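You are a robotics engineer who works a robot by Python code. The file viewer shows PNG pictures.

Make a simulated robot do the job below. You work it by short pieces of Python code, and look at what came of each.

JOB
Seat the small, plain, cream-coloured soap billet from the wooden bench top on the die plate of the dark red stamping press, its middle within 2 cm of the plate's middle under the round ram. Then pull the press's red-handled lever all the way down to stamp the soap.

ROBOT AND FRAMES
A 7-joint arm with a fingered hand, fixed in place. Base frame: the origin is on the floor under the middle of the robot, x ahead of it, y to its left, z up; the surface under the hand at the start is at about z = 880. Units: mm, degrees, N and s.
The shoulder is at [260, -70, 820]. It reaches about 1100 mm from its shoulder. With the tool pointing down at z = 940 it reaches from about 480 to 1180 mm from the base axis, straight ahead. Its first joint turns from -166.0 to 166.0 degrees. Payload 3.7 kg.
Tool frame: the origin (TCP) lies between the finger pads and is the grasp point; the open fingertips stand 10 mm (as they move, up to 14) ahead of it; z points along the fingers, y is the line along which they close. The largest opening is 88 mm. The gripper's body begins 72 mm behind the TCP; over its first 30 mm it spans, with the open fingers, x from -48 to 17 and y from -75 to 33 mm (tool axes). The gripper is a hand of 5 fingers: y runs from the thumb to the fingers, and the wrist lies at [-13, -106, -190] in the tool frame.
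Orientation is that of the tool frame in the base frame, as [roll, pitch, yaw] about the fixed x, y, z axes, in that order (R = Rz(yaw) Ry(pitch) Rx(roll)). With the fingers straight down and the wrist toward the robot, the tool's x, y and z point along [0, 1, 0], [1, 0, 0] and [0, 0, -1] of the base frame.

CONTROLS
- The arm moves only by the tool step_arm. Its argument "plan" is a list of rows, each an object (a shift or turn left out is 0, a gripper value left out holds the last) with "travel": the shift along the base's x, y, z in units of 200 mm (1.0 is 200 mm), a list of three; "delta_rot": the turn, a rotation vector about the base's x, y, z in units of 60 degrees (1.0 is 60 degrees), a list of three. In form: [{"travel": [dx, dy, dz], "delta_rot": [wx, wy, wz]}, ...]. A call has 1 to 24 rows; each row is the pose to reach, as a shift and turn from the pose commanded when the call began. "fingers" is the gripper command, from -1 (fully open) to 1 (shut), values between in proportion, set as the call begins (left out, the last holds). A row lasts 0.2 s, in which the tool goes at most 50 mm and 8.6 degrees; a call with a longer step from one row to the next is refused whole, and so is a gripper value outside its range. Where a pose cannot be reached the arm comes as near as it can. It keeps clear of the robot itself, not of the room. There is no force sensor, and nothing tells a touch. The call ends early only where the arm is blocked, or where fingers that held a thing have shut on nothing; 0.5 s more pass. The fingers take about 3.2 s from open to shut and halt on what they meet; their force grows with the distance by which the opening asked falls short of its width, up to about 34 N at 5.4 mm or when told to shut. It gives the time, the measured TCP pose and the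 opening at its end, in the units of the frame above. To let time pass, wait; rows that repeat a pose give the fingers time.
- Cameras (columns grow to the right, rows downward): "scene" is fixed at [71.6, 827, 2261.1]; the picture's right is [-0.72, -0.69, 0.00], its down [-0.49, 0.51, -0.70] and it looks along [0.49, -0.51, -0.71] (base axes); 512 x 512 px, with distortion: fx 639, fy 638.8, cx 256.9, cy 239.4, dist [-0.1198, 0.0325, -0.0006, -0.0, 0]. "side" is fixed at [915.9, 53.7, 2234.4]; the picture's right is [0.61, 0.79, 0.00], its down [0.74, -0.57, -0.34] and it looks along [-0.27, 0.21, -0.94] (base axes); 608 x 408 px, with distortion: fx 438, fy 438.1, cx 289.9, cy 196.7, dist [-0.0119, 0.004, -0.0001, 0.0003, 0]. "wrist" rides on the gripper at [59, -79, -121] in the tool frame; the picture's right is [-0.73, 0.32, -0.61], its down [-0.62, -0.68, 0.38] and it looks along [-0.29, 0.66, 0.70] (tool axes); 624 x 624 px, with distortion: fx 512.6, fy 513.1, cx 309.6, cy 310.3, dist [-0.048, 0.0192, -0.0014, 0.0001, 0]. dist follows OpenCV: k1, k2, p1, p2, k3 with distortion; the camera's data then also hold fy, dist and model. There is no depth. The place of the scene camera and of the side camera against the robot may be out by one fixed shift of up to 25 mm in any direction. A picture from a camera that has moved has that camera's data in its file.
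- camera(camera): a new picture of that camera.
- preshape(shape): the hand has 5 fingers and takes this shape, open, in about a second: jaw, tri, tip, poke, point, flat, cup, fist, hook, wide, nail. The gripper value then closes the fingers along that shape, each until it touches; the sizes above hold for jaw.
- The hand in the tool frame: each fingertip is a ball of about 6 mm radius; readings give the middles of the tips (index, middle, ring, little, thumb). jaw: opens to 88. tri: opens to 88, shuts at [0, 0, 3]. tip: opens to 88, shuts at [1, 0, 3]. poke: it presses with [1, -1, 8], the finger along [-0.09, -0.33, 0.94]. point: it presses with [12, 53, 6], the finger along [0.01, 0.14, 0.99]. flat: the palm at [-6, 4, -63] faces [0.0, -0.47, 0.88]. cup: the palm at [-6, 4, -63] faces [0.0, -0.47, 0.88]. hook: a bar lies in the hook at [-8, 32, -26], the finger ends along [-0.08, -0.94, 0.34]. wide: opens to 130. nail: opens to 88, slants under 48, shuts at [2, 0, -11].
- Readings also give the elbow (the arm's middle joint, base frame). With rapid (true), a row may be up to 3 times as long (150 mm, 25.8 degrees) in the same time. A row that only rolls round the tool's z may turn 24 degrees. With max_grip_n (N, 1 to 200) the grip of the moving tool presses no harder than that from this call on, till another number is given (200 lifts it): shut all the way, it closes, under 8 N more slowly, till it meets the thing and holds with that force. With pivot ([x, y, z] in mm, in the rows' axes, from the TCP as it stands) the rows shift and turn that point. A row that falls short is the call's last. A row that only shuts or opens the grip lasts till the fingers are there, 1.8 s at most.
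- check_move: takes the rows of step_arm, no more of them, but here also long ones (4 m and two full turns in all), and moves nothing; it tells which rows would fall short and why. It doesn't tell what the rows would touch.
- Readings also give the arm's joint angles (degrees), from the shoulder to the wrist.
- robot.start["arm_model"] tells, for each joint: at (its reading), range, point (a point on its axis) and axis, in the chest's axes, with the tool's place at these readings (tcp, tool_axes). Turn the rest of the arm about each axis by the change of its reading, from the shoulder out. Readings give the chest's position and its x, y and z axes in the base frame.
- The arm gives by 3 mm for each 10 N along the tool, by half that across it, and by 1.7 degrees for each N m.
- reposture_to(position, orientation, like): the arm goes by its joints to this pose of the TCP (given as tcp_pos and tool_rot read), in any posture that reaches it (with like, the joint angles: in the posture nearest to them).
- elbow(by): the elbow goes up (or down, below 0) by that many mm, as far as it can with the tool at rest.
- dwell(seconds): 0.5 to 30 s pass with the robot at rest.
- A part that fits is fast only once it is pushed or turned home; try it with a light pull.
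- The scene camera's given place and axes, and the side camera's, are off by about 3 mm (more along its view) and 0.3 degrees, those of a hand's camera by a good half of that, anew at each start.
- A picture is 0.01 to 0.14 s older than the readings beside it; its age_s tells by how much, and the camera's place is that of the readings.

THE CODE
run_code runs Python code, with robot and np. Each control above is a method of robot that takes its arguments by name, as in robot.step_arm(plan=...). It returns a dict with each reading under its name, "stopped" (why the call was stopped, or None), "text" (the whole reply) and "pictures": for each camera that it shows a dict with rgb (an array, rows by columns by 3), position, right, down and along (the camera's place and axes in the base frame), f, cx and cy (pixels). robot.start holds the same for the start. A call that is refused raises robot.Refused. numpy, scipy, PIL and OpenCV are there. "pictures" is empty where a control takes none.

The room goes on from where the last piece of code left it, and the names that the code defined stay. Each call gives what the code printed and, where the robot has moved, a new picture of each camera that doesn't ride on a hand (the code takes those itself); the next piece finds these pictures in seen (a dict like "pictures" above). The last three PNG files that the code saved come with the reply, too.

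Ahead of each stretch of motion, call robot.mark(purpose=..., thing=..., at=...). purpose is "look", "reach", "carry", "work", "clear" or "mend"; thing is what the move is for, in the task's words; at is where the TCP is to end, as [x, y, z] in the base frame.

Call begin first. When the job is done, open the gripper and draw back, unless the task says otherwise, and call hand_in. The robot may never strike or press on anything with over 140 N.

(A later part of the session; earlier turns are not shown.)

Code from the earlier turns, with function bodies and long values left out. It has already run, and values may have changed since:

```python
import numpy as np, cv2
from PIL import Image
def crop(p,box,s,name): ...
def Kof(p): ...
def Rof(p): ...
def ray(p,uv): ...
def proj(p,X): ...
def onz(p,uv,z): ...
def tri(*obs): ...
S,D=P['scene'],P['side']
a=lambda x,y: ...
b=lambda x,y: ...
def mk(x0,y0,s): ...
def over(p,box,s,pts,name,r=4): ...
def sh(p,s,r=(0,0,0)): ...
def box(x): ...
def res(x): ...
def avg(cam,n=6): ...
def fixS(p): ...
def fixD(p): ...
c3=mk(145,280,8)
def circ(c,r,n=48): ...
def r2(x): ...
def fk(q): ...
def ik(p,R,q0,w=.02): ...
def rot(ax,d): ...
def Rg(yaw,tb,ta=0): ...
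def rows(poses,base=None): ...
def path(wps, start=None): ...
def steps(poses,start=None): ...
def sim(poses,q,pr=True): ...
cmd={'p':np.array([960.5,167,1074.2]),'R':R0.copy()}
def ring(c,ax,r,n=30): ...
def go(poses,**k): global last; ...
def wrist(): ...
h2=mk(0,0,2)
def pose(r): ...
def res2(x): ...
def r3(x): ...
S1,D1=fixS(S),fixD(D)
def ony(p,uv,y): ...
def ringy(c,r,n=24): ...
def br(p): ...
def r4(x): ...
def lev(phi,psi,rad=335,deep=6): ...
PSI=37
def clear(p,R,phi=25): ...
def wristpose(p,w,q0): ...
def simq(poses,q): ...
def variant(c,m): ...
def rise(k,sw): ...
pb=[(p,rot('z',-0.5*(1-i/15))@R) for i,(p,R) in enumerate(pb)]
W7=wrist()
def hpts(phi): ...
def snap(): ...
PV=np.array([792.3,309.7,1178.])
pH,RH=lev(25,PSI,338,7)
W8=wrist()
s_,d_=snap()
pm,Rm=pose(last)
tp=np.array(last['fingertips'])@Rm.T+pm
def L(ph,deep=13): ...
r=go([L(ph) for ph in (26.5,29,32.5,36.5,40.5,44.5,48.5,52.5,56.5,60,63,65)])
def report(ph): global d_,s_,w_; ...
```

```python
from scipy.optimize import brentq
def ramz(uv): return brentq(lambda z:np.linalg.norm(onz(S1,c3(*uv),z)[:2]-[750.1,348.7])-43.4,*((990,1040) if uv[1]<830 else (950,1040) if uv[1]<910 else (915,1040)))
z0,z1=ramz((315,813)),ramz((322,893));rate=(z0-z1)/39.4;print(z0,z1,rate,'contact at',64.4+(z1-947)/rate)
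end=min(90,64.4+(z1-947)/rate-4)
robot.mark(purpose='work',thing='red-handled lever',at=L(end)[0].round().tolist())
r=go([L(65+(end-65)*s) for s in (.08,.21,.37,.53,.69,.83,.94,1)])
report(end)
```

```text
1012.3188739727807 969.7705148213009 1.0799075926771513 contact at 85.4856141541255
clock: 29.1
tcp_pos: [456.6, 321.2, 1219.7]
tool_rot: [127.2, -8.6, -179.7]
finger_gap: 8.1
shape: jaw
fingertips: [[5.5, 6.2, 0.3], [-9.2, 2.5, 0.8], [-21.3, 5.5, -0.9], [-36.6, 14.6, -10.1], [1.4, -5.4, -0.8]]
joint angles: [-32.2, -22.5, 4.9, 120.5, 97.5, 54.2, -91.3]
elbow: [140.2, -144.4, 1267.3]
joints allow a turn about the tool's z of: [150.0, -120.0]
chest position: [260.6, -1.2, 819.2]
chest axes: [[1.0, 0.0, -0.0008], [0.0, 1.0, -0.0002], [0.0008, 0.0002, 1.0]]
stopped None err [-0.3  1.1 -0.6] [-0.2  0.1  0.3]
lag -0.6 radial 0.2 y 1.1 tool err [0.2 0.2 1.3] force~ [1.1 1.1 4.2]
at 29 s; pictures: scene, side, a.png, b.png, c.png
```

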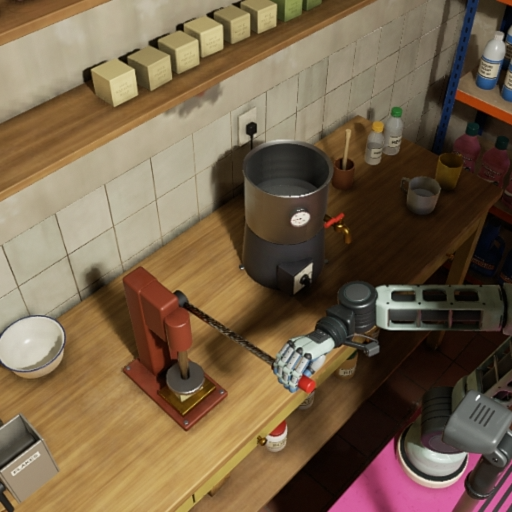

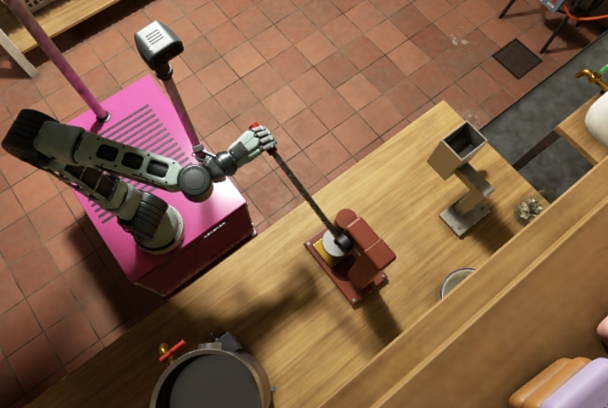

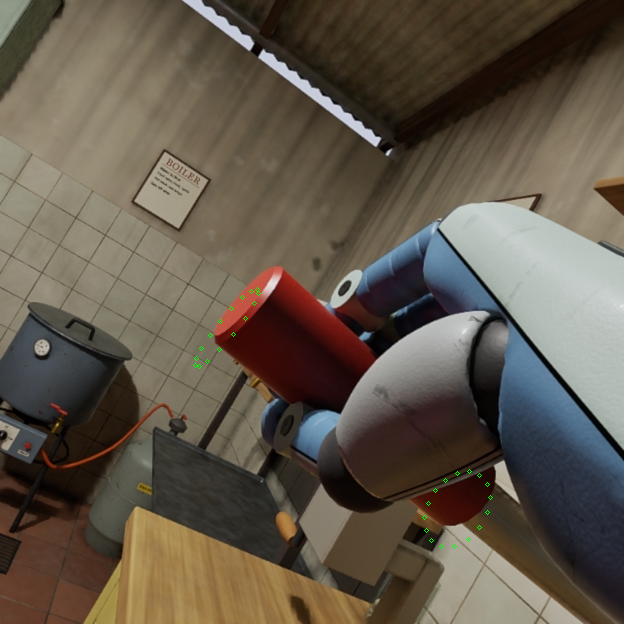

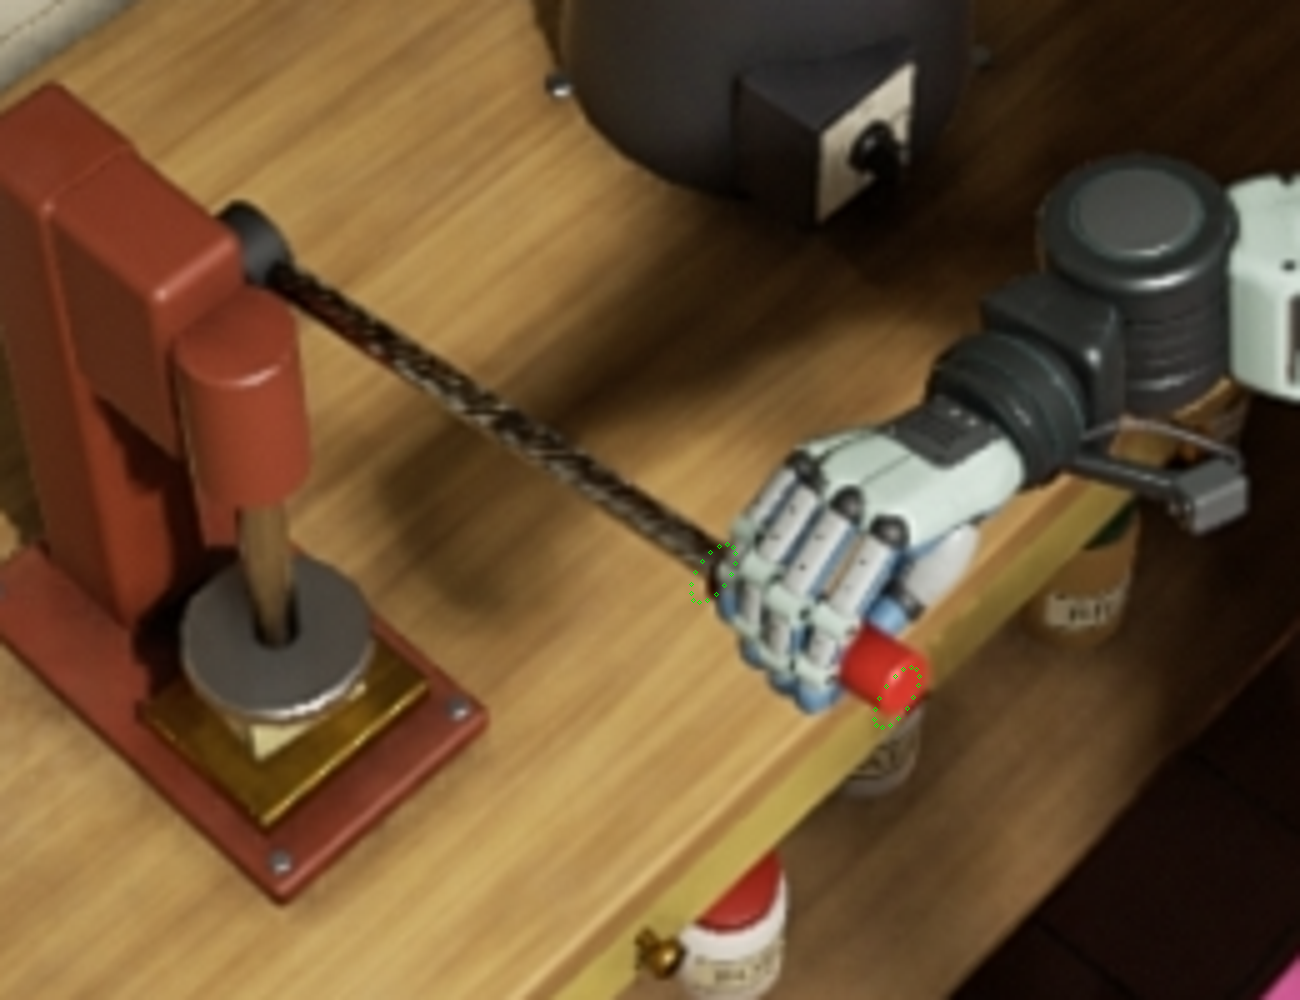

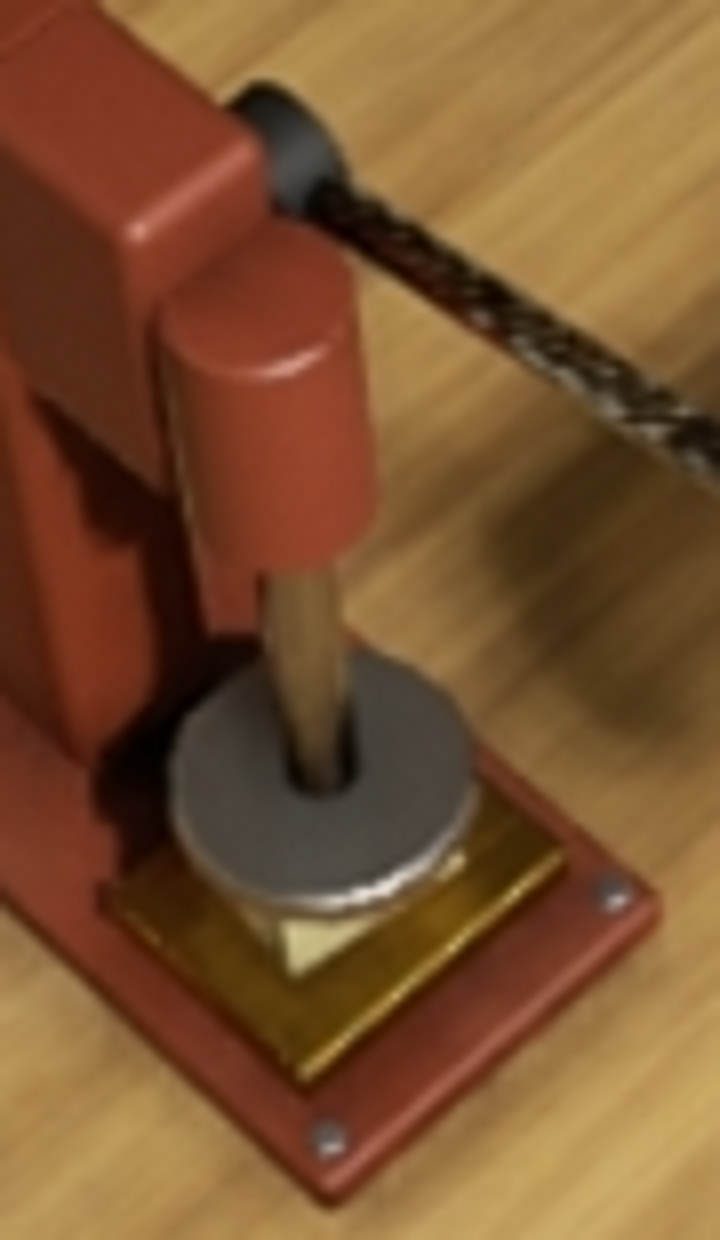

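```python
def lag(ph):
    f=np.radians(ph);return (np.array(last['tcp_pos'])-cmd['p'])@np.array([np.cos(f),0,np.sin(f)])
import io,contextlib
def quiet(*a,**k):
    with contextlib.redirect_stdout(io.StringIO()): return go(*a,**k)
robot.mark(purpose='work',thing='red-handled lever',at=L(88)[0].round().tolist())
ph=85;r=quiet([L(83.4),L(ph)]);print(ph,round(lag(ph),1),r['tcp_pos'],r['finger_gap'],r['stopped'])
while lag(ph)<2.5 and ph<93 and not r['stopped'] and r['finger_gap']<16:
    ph+=1.3;r=quiet([L(ph)]);print(ph,round(lag(ph),1),r['tcp_pos'],r['finger_gap'],r['stopped'])
print(r['text']);report(ph)
```

```text
85 0.2 [454.8, 321.9, 1199.9] 7.8 None
86.3 1.8 [453.8, 321.8, 1193.9] 7.8 None
87.6 1.0 [453.6, 320.8, 1185.4] 7.3 None
88.89999999999999 2.1 [453.5, 322.4, 1178.8] 7.3 None
90.19999999999999 5.2 [452.9, 322.4, 1174.2] 9.1 None
clock: 32.3
tcp_pos: [452.9, 322.4, 1174.2]
tool_rot: [127.5, 0.2, -179.6]
finger_gap: 9.1
shape: jaw
fingertips: [[4.5, 9.5, 2.4], [-7.3, 2.6, 0.0], [-23.3, 6.6, -1.3], [-36.1, 16.8, -9.4], [2.4, 0.1, -3.5]]
joint angles: [-32.0, -22.7, 5.8, 126.7, 102.0, 54.7, -107.3]
elbow: [138.8, -140.5, 1264.9]
joints allow a turn about the tool's z of: [50.0, -110.0]
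chest position: [260.6, -0.9, 819.3]
chest axes: [[1.0, 0.0001, -0.0008], [-0.0001, 1.0, -0.0006], [0.0008, 0.0006, 1.0]]
lag 5.2 radial 1.4 y 2.3 tool err [ 1.4  5.5 -1.3] force~ [ 9.3 37.2 -4.4]
at 32 s; pictures: scene, side, a.png, b.png, c.png
```

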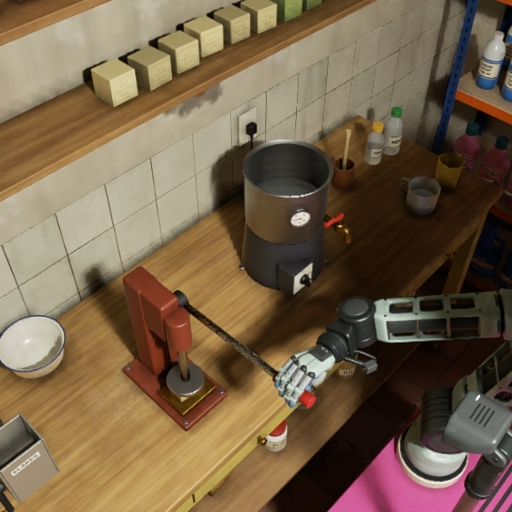

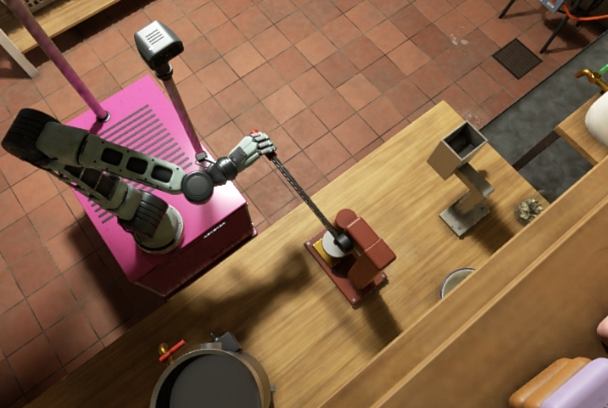

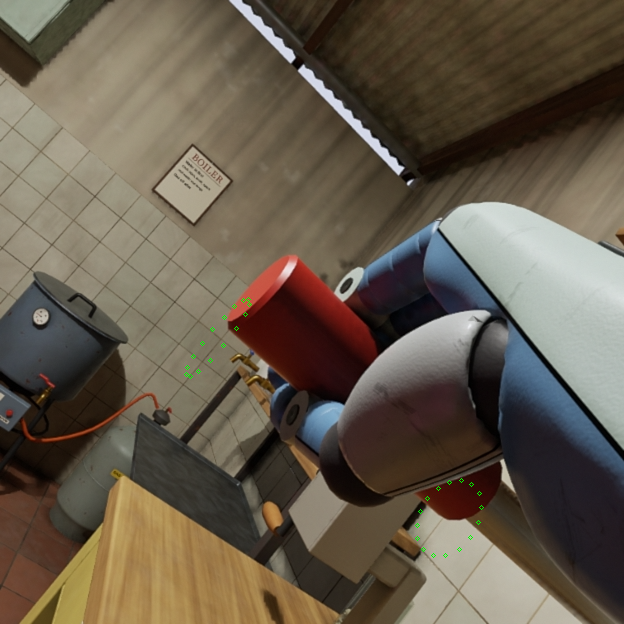

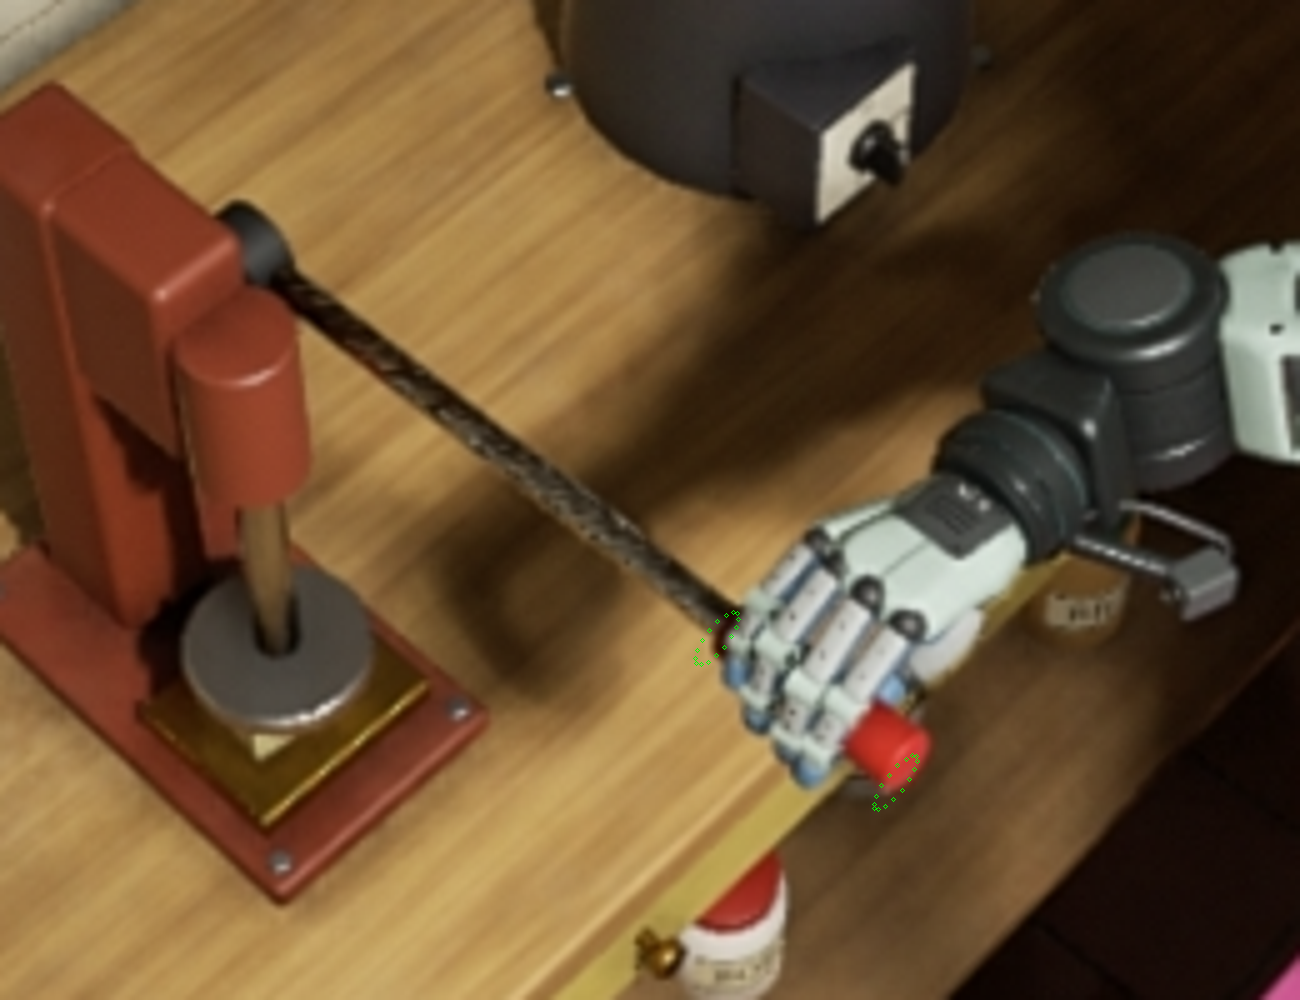

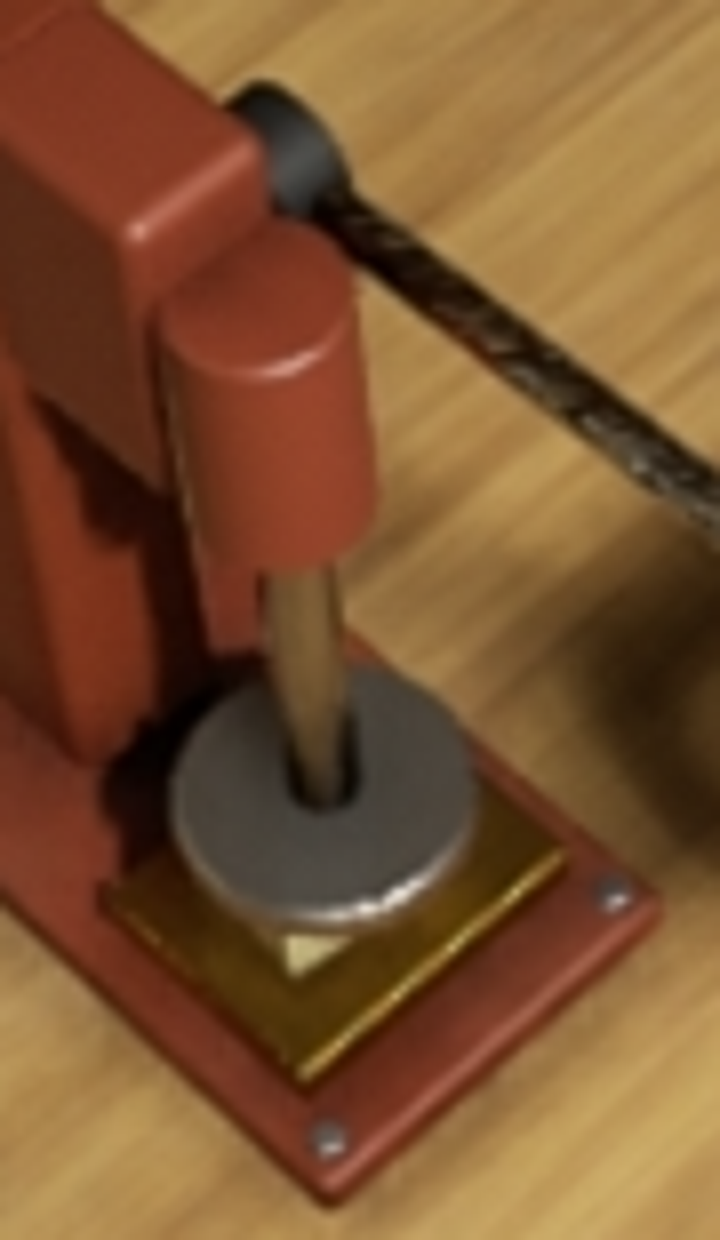

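```python
def redtop(w):
    im=w['rgb'].astype(float);m=((im[...,0]>1.9*im[...,1])&(im[...,0]>1.9*im[...,2])&(im[...,0]>40)).astype(np.uint8);m[420:]=0;m[:,:170]=0;m[:200]=0
    n,lab,st,_=cv2.connectedComponentsWithStats(m);m=lab==1+np.argmax(st[1:,4])
    ys,xs=np.nonzero(m);u=xs*.75+ys*.66;v=xs*.66-ys*.75;k=u<u.min()+25
    i,j=np.argmin(np.where(k,v,1e9)),np.argmax(np.where(k,v,-1e9))
    X=ony(w,((xs[i]+xs[j])/2,(ys[i]+ys[j])/2),309.5)-PV
    return np.degrees(np.arctan2(-X[0],X[2])),np.hypot(X[0],X[2])
def rodang(s):
    phs=np.arange(80,98,.05);g=s['rgb'][...,0].astype(np.float32);out=[]
    for p_ in phs:
        f=np.radians(p_);uv=proj(s,np.array([790.2,308.4,1177])+np.outer(np.arange(190,265,2),[-np.sin(f),0,np.cos(f)])).astype(np.float32)
        out.append(cv2.remap(g,uv[:,0][None],uv[:,1][None],cv2.INTER_LINEAR).mean())
    o=np.array(out);wgt=np.clip((o.max()+o.min())/2-o,0,15);return (wgt*phs).sum()/wgt.sum()
print('before',redtop(w_),rodang(s_))
ph+=1.0;r=quiet([L(ph)]);print(ph,r['tcp_pos'],r['finger_gap'],r['fingertips'],r['stopped'])
report(ph);print('after',redtop(w_),rodang(s_))
```

```text
before (np.float64(87.68627050897622), np.float64(370.0986329147131)) 85.4944010834142
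91.19999999999999 [452.4, 322.7, 1170.0] 9.0 [[5.6, 10.7, 2.7], [-7.3, 2.6, 0.0], [-23.3, 6.6, -1.3], [-36.6, 17.2, -10.0], [2.3, 3.7, -3.3]] None
lag 6.9 radial 2.0 y 2.6 tool err [ 2.   7.1 -2.2] force~ [13.1 47.6 -7.1]
after (np.float64(87.32297027218752), np.float64(369.45604705708035)) 85.54600249593466
at 33 s; pictures: scene, side, a.png, b.png, c.png
```

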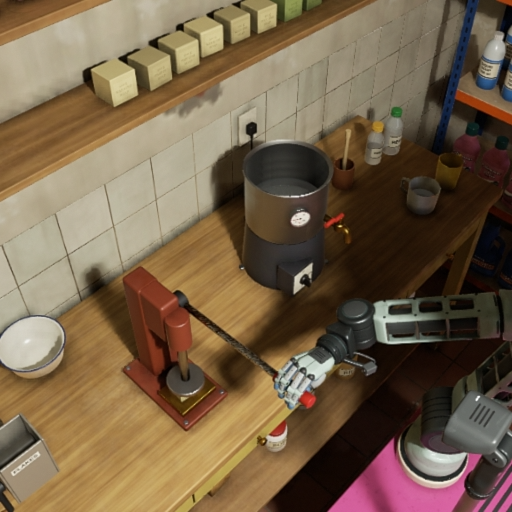

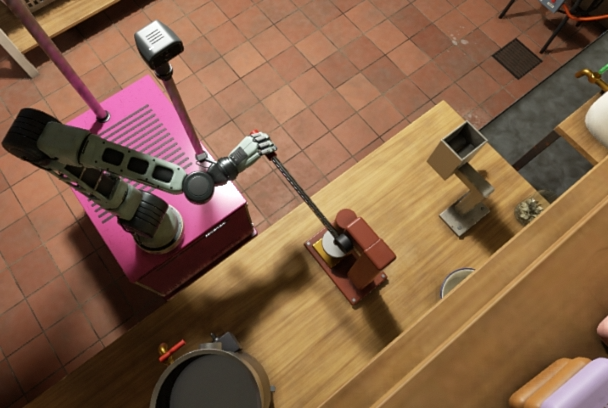

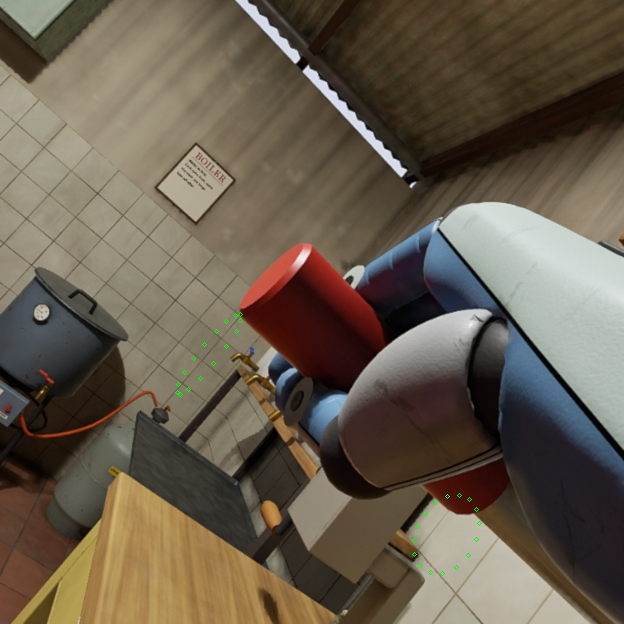

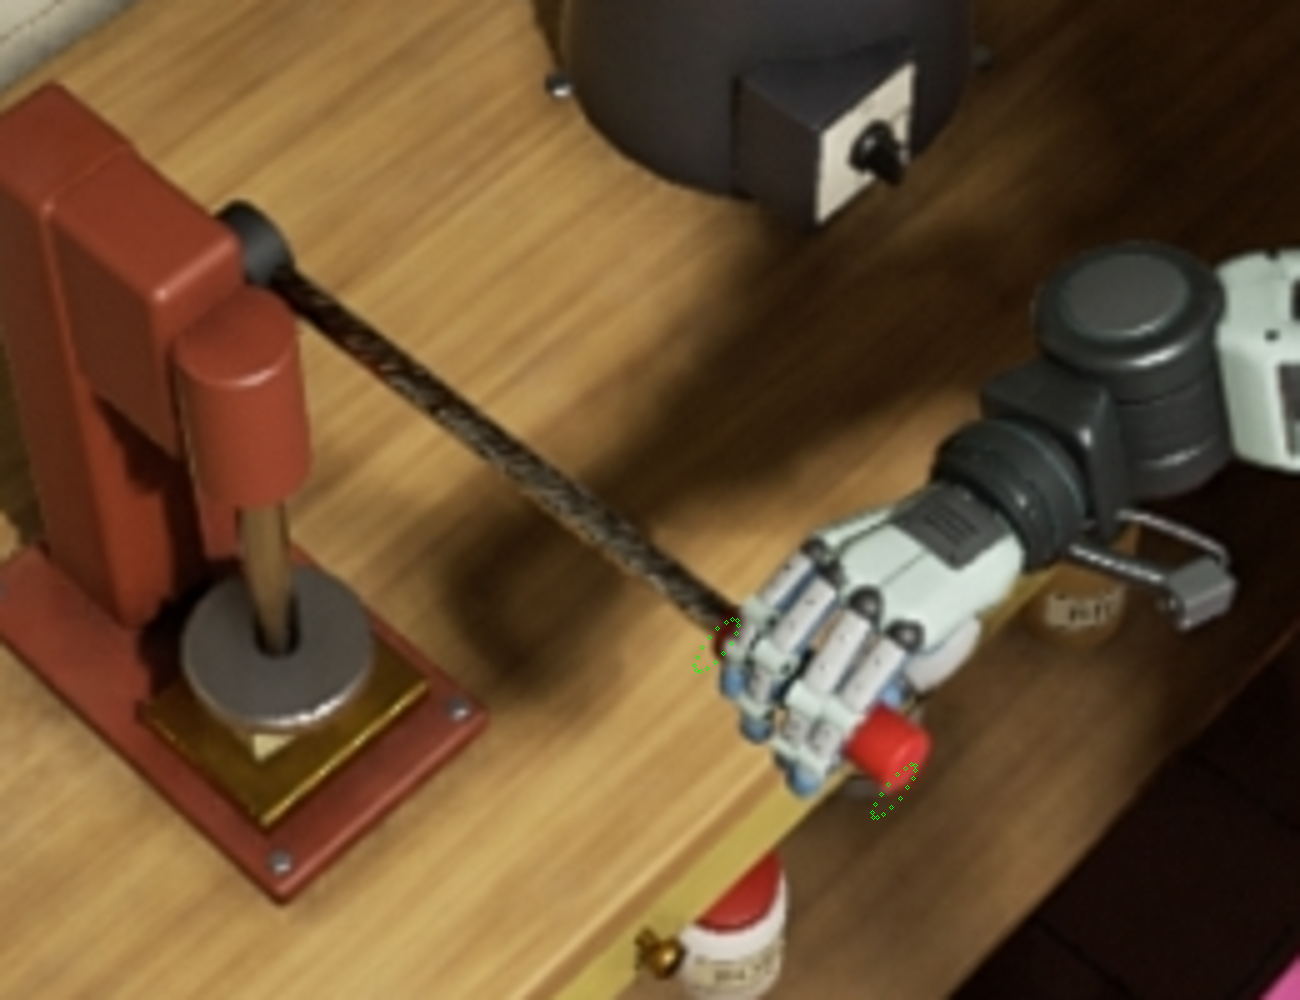

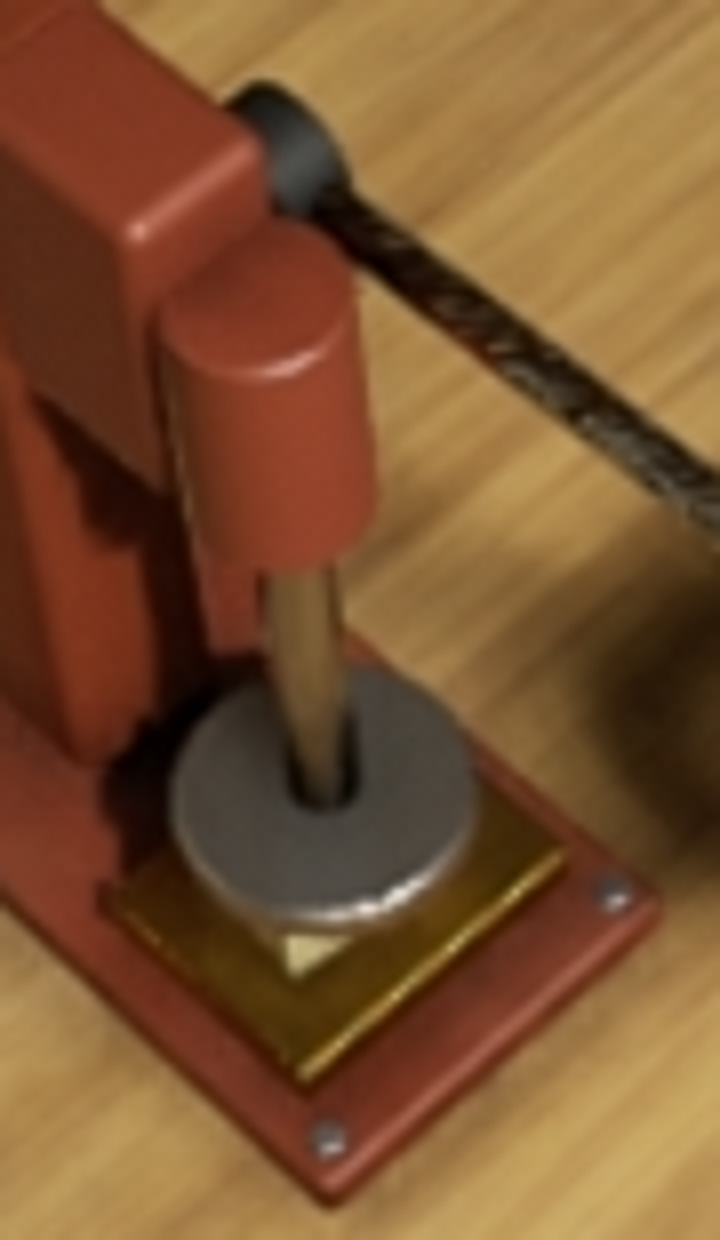

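```python
ph=88.2
robot.mark(purpose='clear',thing='red-handled lever',at=L(ph)[0].round().tolist())
r=go([L(90.2),L(89.2),L(88.6),L(ph)],fingers=-0.3)
report(ph);print('lever',redtop(w_),rodang(s_))
```

```text
clock: 34.3
tcp_pos: [452.8, 318.7, 1184.2]
tool_rot: [126.8, -1.7, -179.9]
finger_gap: 57.2
shape: jaw
fingertips: [[4.1, 47.2, 0.9], [-8.1, 35.0, 3.5], [-22.6, 36.1, -0.2], [-36.8, 44.9, -14.8], [0.3, -34.0, 3.4]]
joint angles: [-31.9, -23.0, 5.3, 126.0, 101.7, 55.0, -104.5]
elbow: [138.7, -143.6, 1266.6]
joints allow a turn about the tool's z of: [50.0, -110.0]
chest position: [261.2, -0.5, 819.8]
chest axes: [[1.0, -0.0001, -0.0007], [0.0001, 1.0, 0.0003], [0.0007, -0.0003, 1.0]]
stopped None err [-1.4 -1.4  3.4] [ 0.2 -0.1  0.1]
lag 3.4 radial 1.5 y -1.4 tool err [ 1.5  1.9 -3.1] force~ [ 10.2  12.5 -10.3]
lever (np.float64(83.05268736208636), np.float64(369.1276709847402)) 81.91350418028084
at 34 s; pictures: scene, side, a.png, b.png, c.png
```

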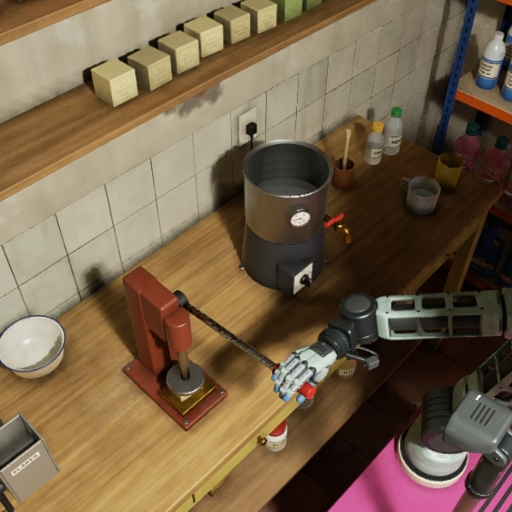

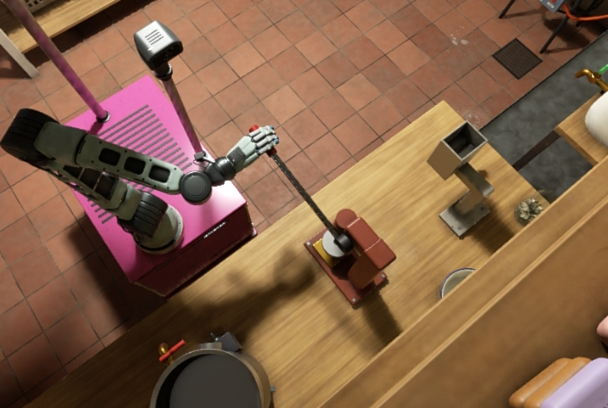

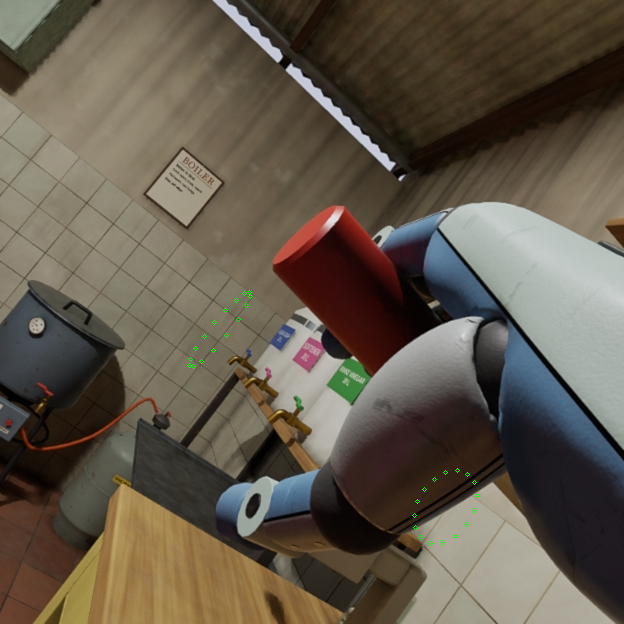

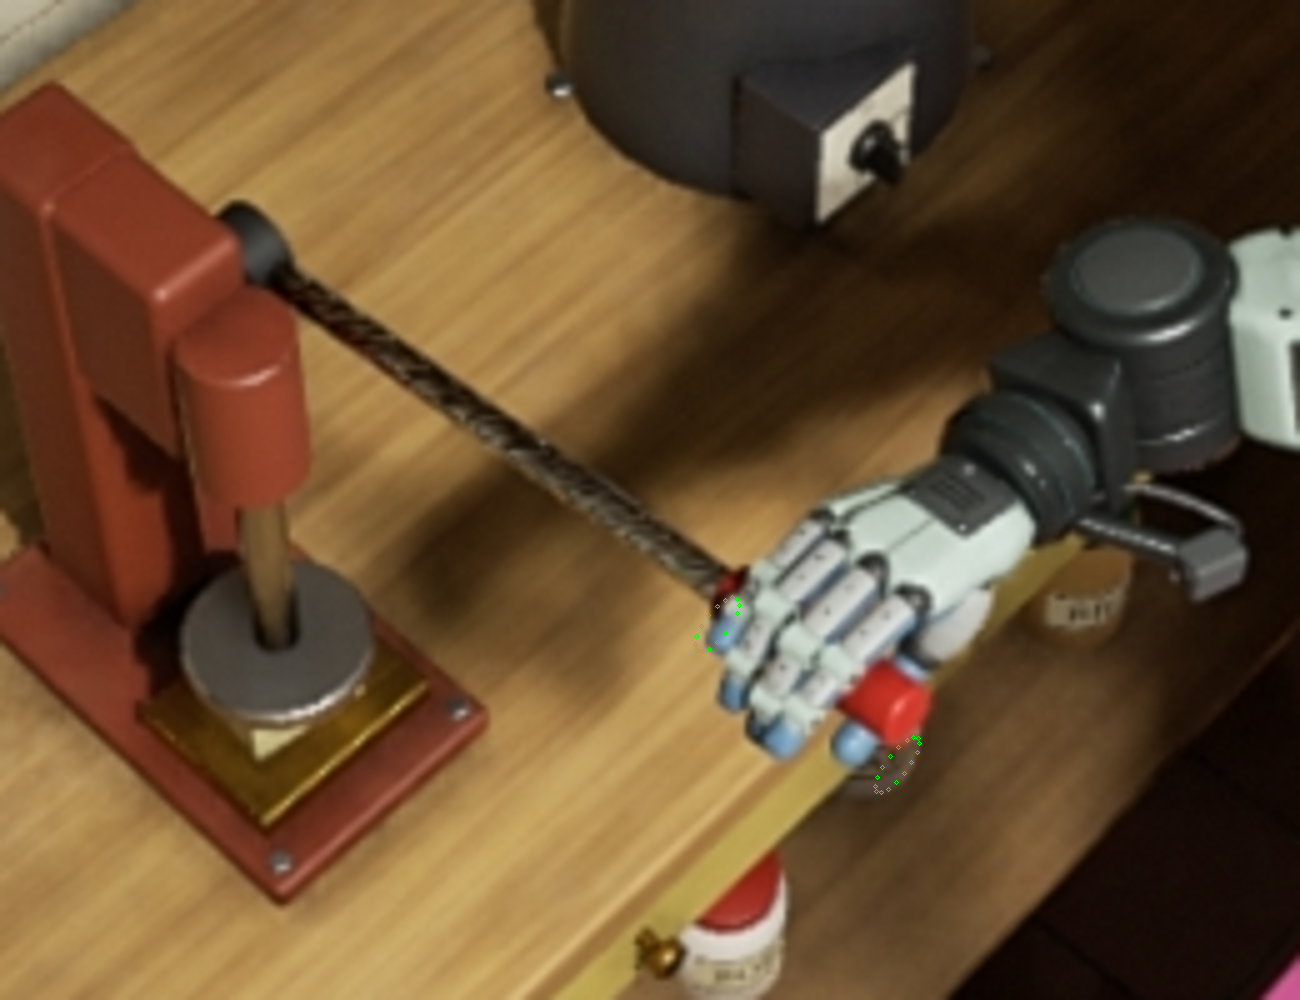

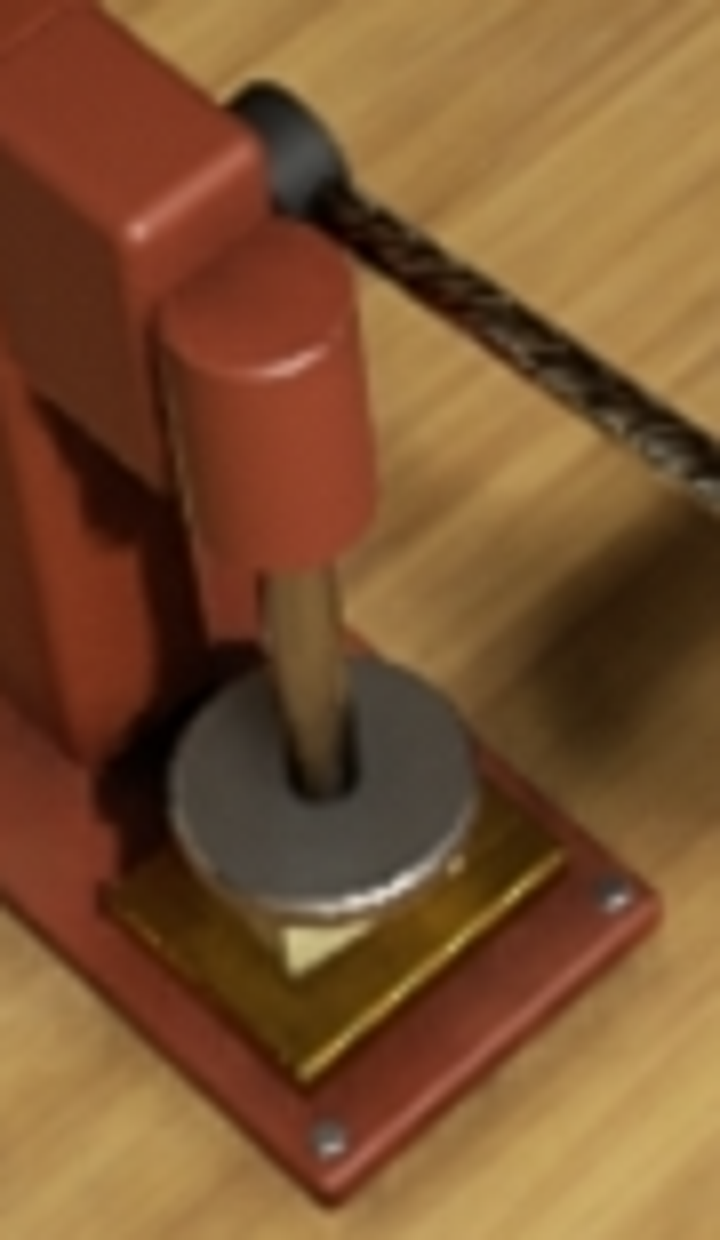

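```python
robot.mark(purpose='work',thing='red-handled lever',at=L(26)[0].round().tolist())
r=go([L(p_) for p_ in (86,82.5,78,73,68,63,58,53,48,43,38.5,34.5,31.5,29,27.2,26)])
assert not r['stopped'] and np.linalg.norm(np.array(r['tcp_pos'])-cmd['p'])<8
p0,R_=L(26);endp=p0-85*R_[:,2]+[0,-45,0]
robot.mark(purpose='clear',thing='red-handled lever',at=endp.round().tolist())
r=go(path([(1,p0-12*R_[:,2],R_),(3,p0-58*R_[:,2]+[0,-6,0],R_),(6,endp,R_)]),fingers=-1)
s_,d_=snap();crop(s_,(145,330,235,435),10,'a.png');over(s_,(150,130,350,320),5,hpts(25),'b.png',2)
Image.fromarray(np.hstack([S['rgb'],s_['rgb']])).save('c.png')
```

```text
clock: 38.0
tcp_pos: [634.1, 319.6, 1479.5]
tool_rot: [127.3, -64.0, 179.7]
finger_gap: 57.2
shape: jaw
fingertips: [[5.7, 34.5, 2.7], [-9.2, 35.1, 2.6], [-23.5, 34.8, 1.1], [-34.7, 33.5, -9.8], [0.6, -35.3, 3.0]]
joint angles: [-25.1, 4.3, -2.1, 62.7, 80.6, 68.8, -1.3]
elbow: [330.7, -41.4, 1282.1]
joints allow a turn about the tool's z of: [60.0, -100.0]
chest position: [261.5, -0.1, 819.7]
chest axes: [[1.0, 0.0, -0.001], [0.0, 1.0, 0.0], [0.001, 0.0, 1.0]]
stopped None err [-3.  -0.5  1.1] [-0.1  0.  -0. ]
clock: 39.7
tcp_pos: [682.1, 206.9, 1499.2]
tool_rot: [127.0, -64.0, 180.0]
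finger_gap: 81.2
shape: jaw
fingertips: [[5.2, 48.6, 2.8], [-9.7, 50.0, 2.6], [-22.9, 50.0, 0.3], [-36.2, 48.7, -16.2], [-0.1, -49.8, 0.8]]
joint angles: [-13.4, 8.5, -7.2, 54.1, 88.0, 83.9, 1.6]
elbow: [366.6, -52.1, 1275.2]
joints allow a turn about the tool's z of: [40.0, -90.0]
chest position: [261.5, -0.2, 819.7]
chest axes: [[1.0, 0.0001, -0.001], [-0.0001, 1.0, 0.0001], [0.001, -0.0001, 1.0]]
stopped None err [-1.  -0.3 -1.6] [-0. -0.  0.]
at 40 s; pictures: scene, side, a.png, b.png, c.png
```

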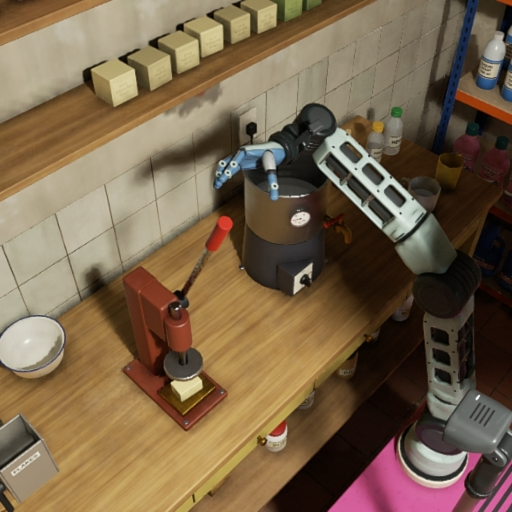

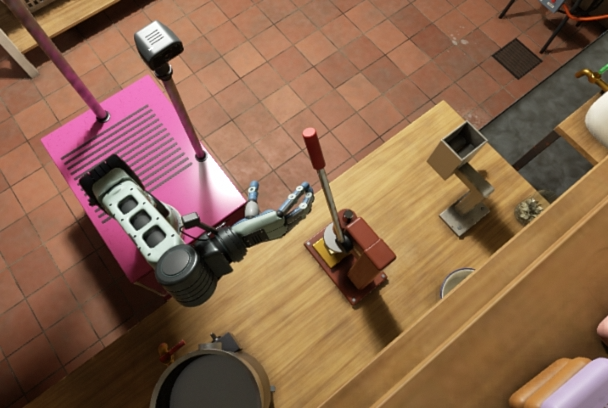

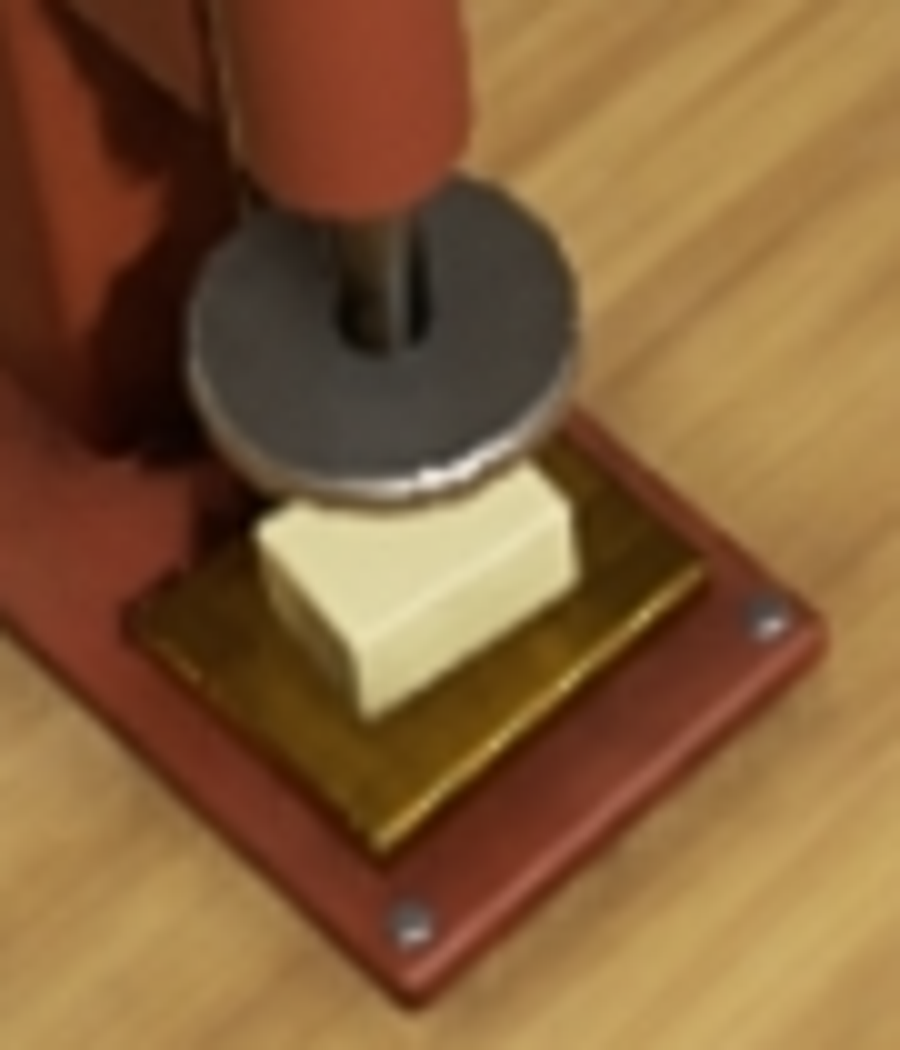

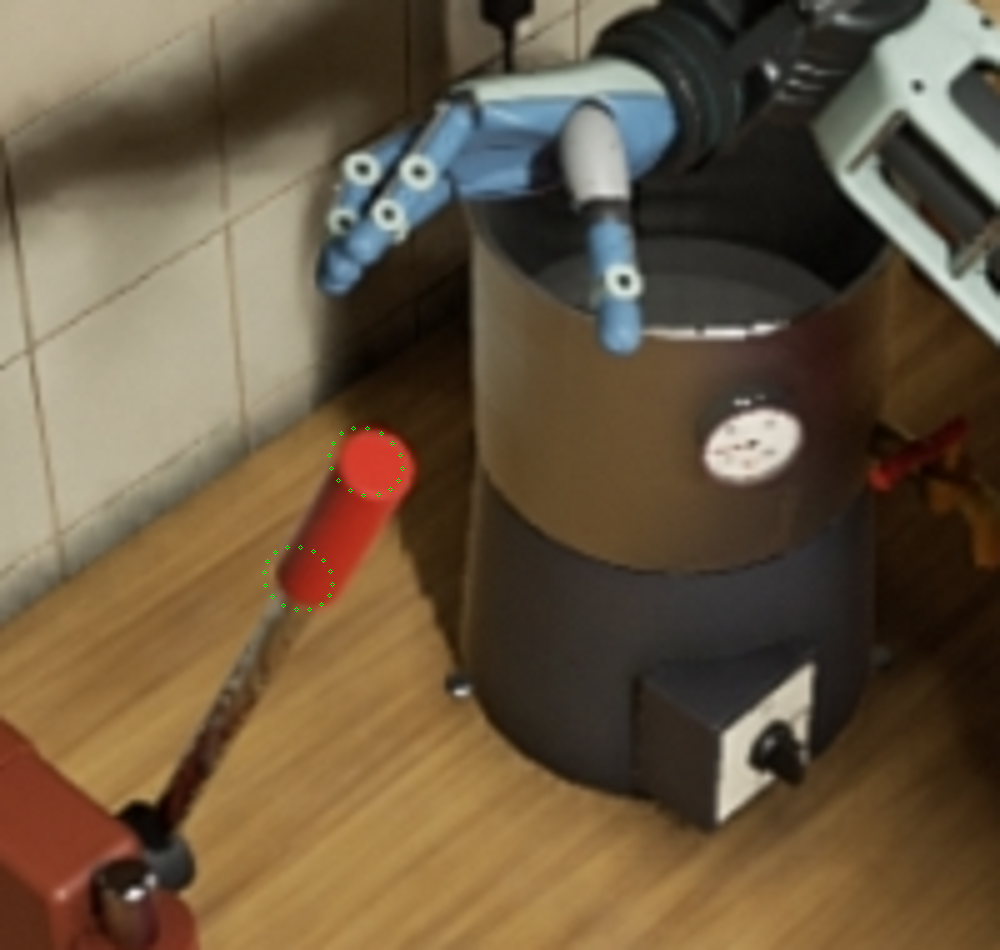

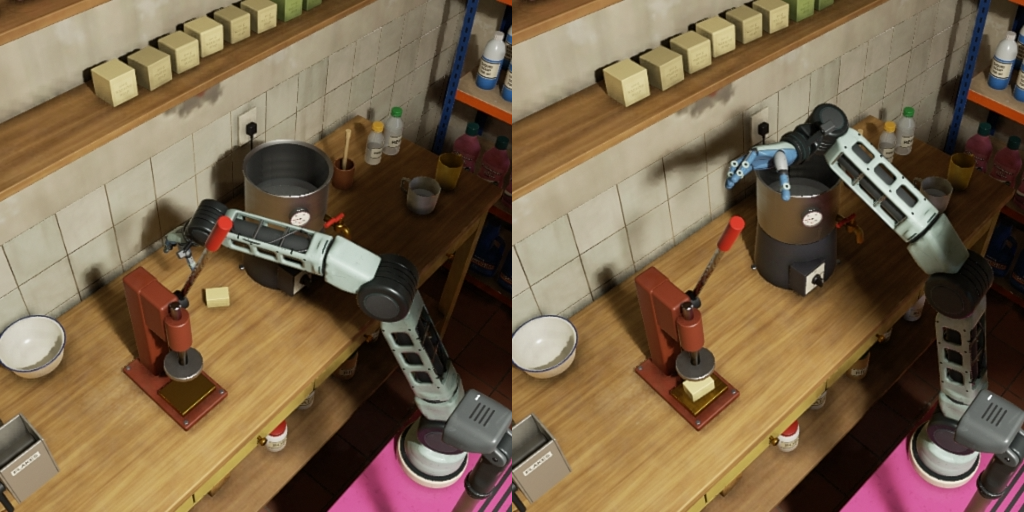

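```python
k=mk(145,330,10)
bc=(onz(s_,k(256,528),946)+onz(s_,k(572,508),946))/2
pc=(onz(s_,k(710,565),913)+onz(s_,k(128,617),913))/2
print(bc,pc,np.linalg.norm((bc-pc)[:2]),'ram underside at the stop',ramz((327,937)))
```

```text
[748.4 350.1 946. ] [749.5 351.  913. ] 1.385648286928864 ram underside at the stop 945.4803121026179
at 40 s; pictures: none, as the robot has not moved
```

Request:
hand_in()

```text
Handed in.
```

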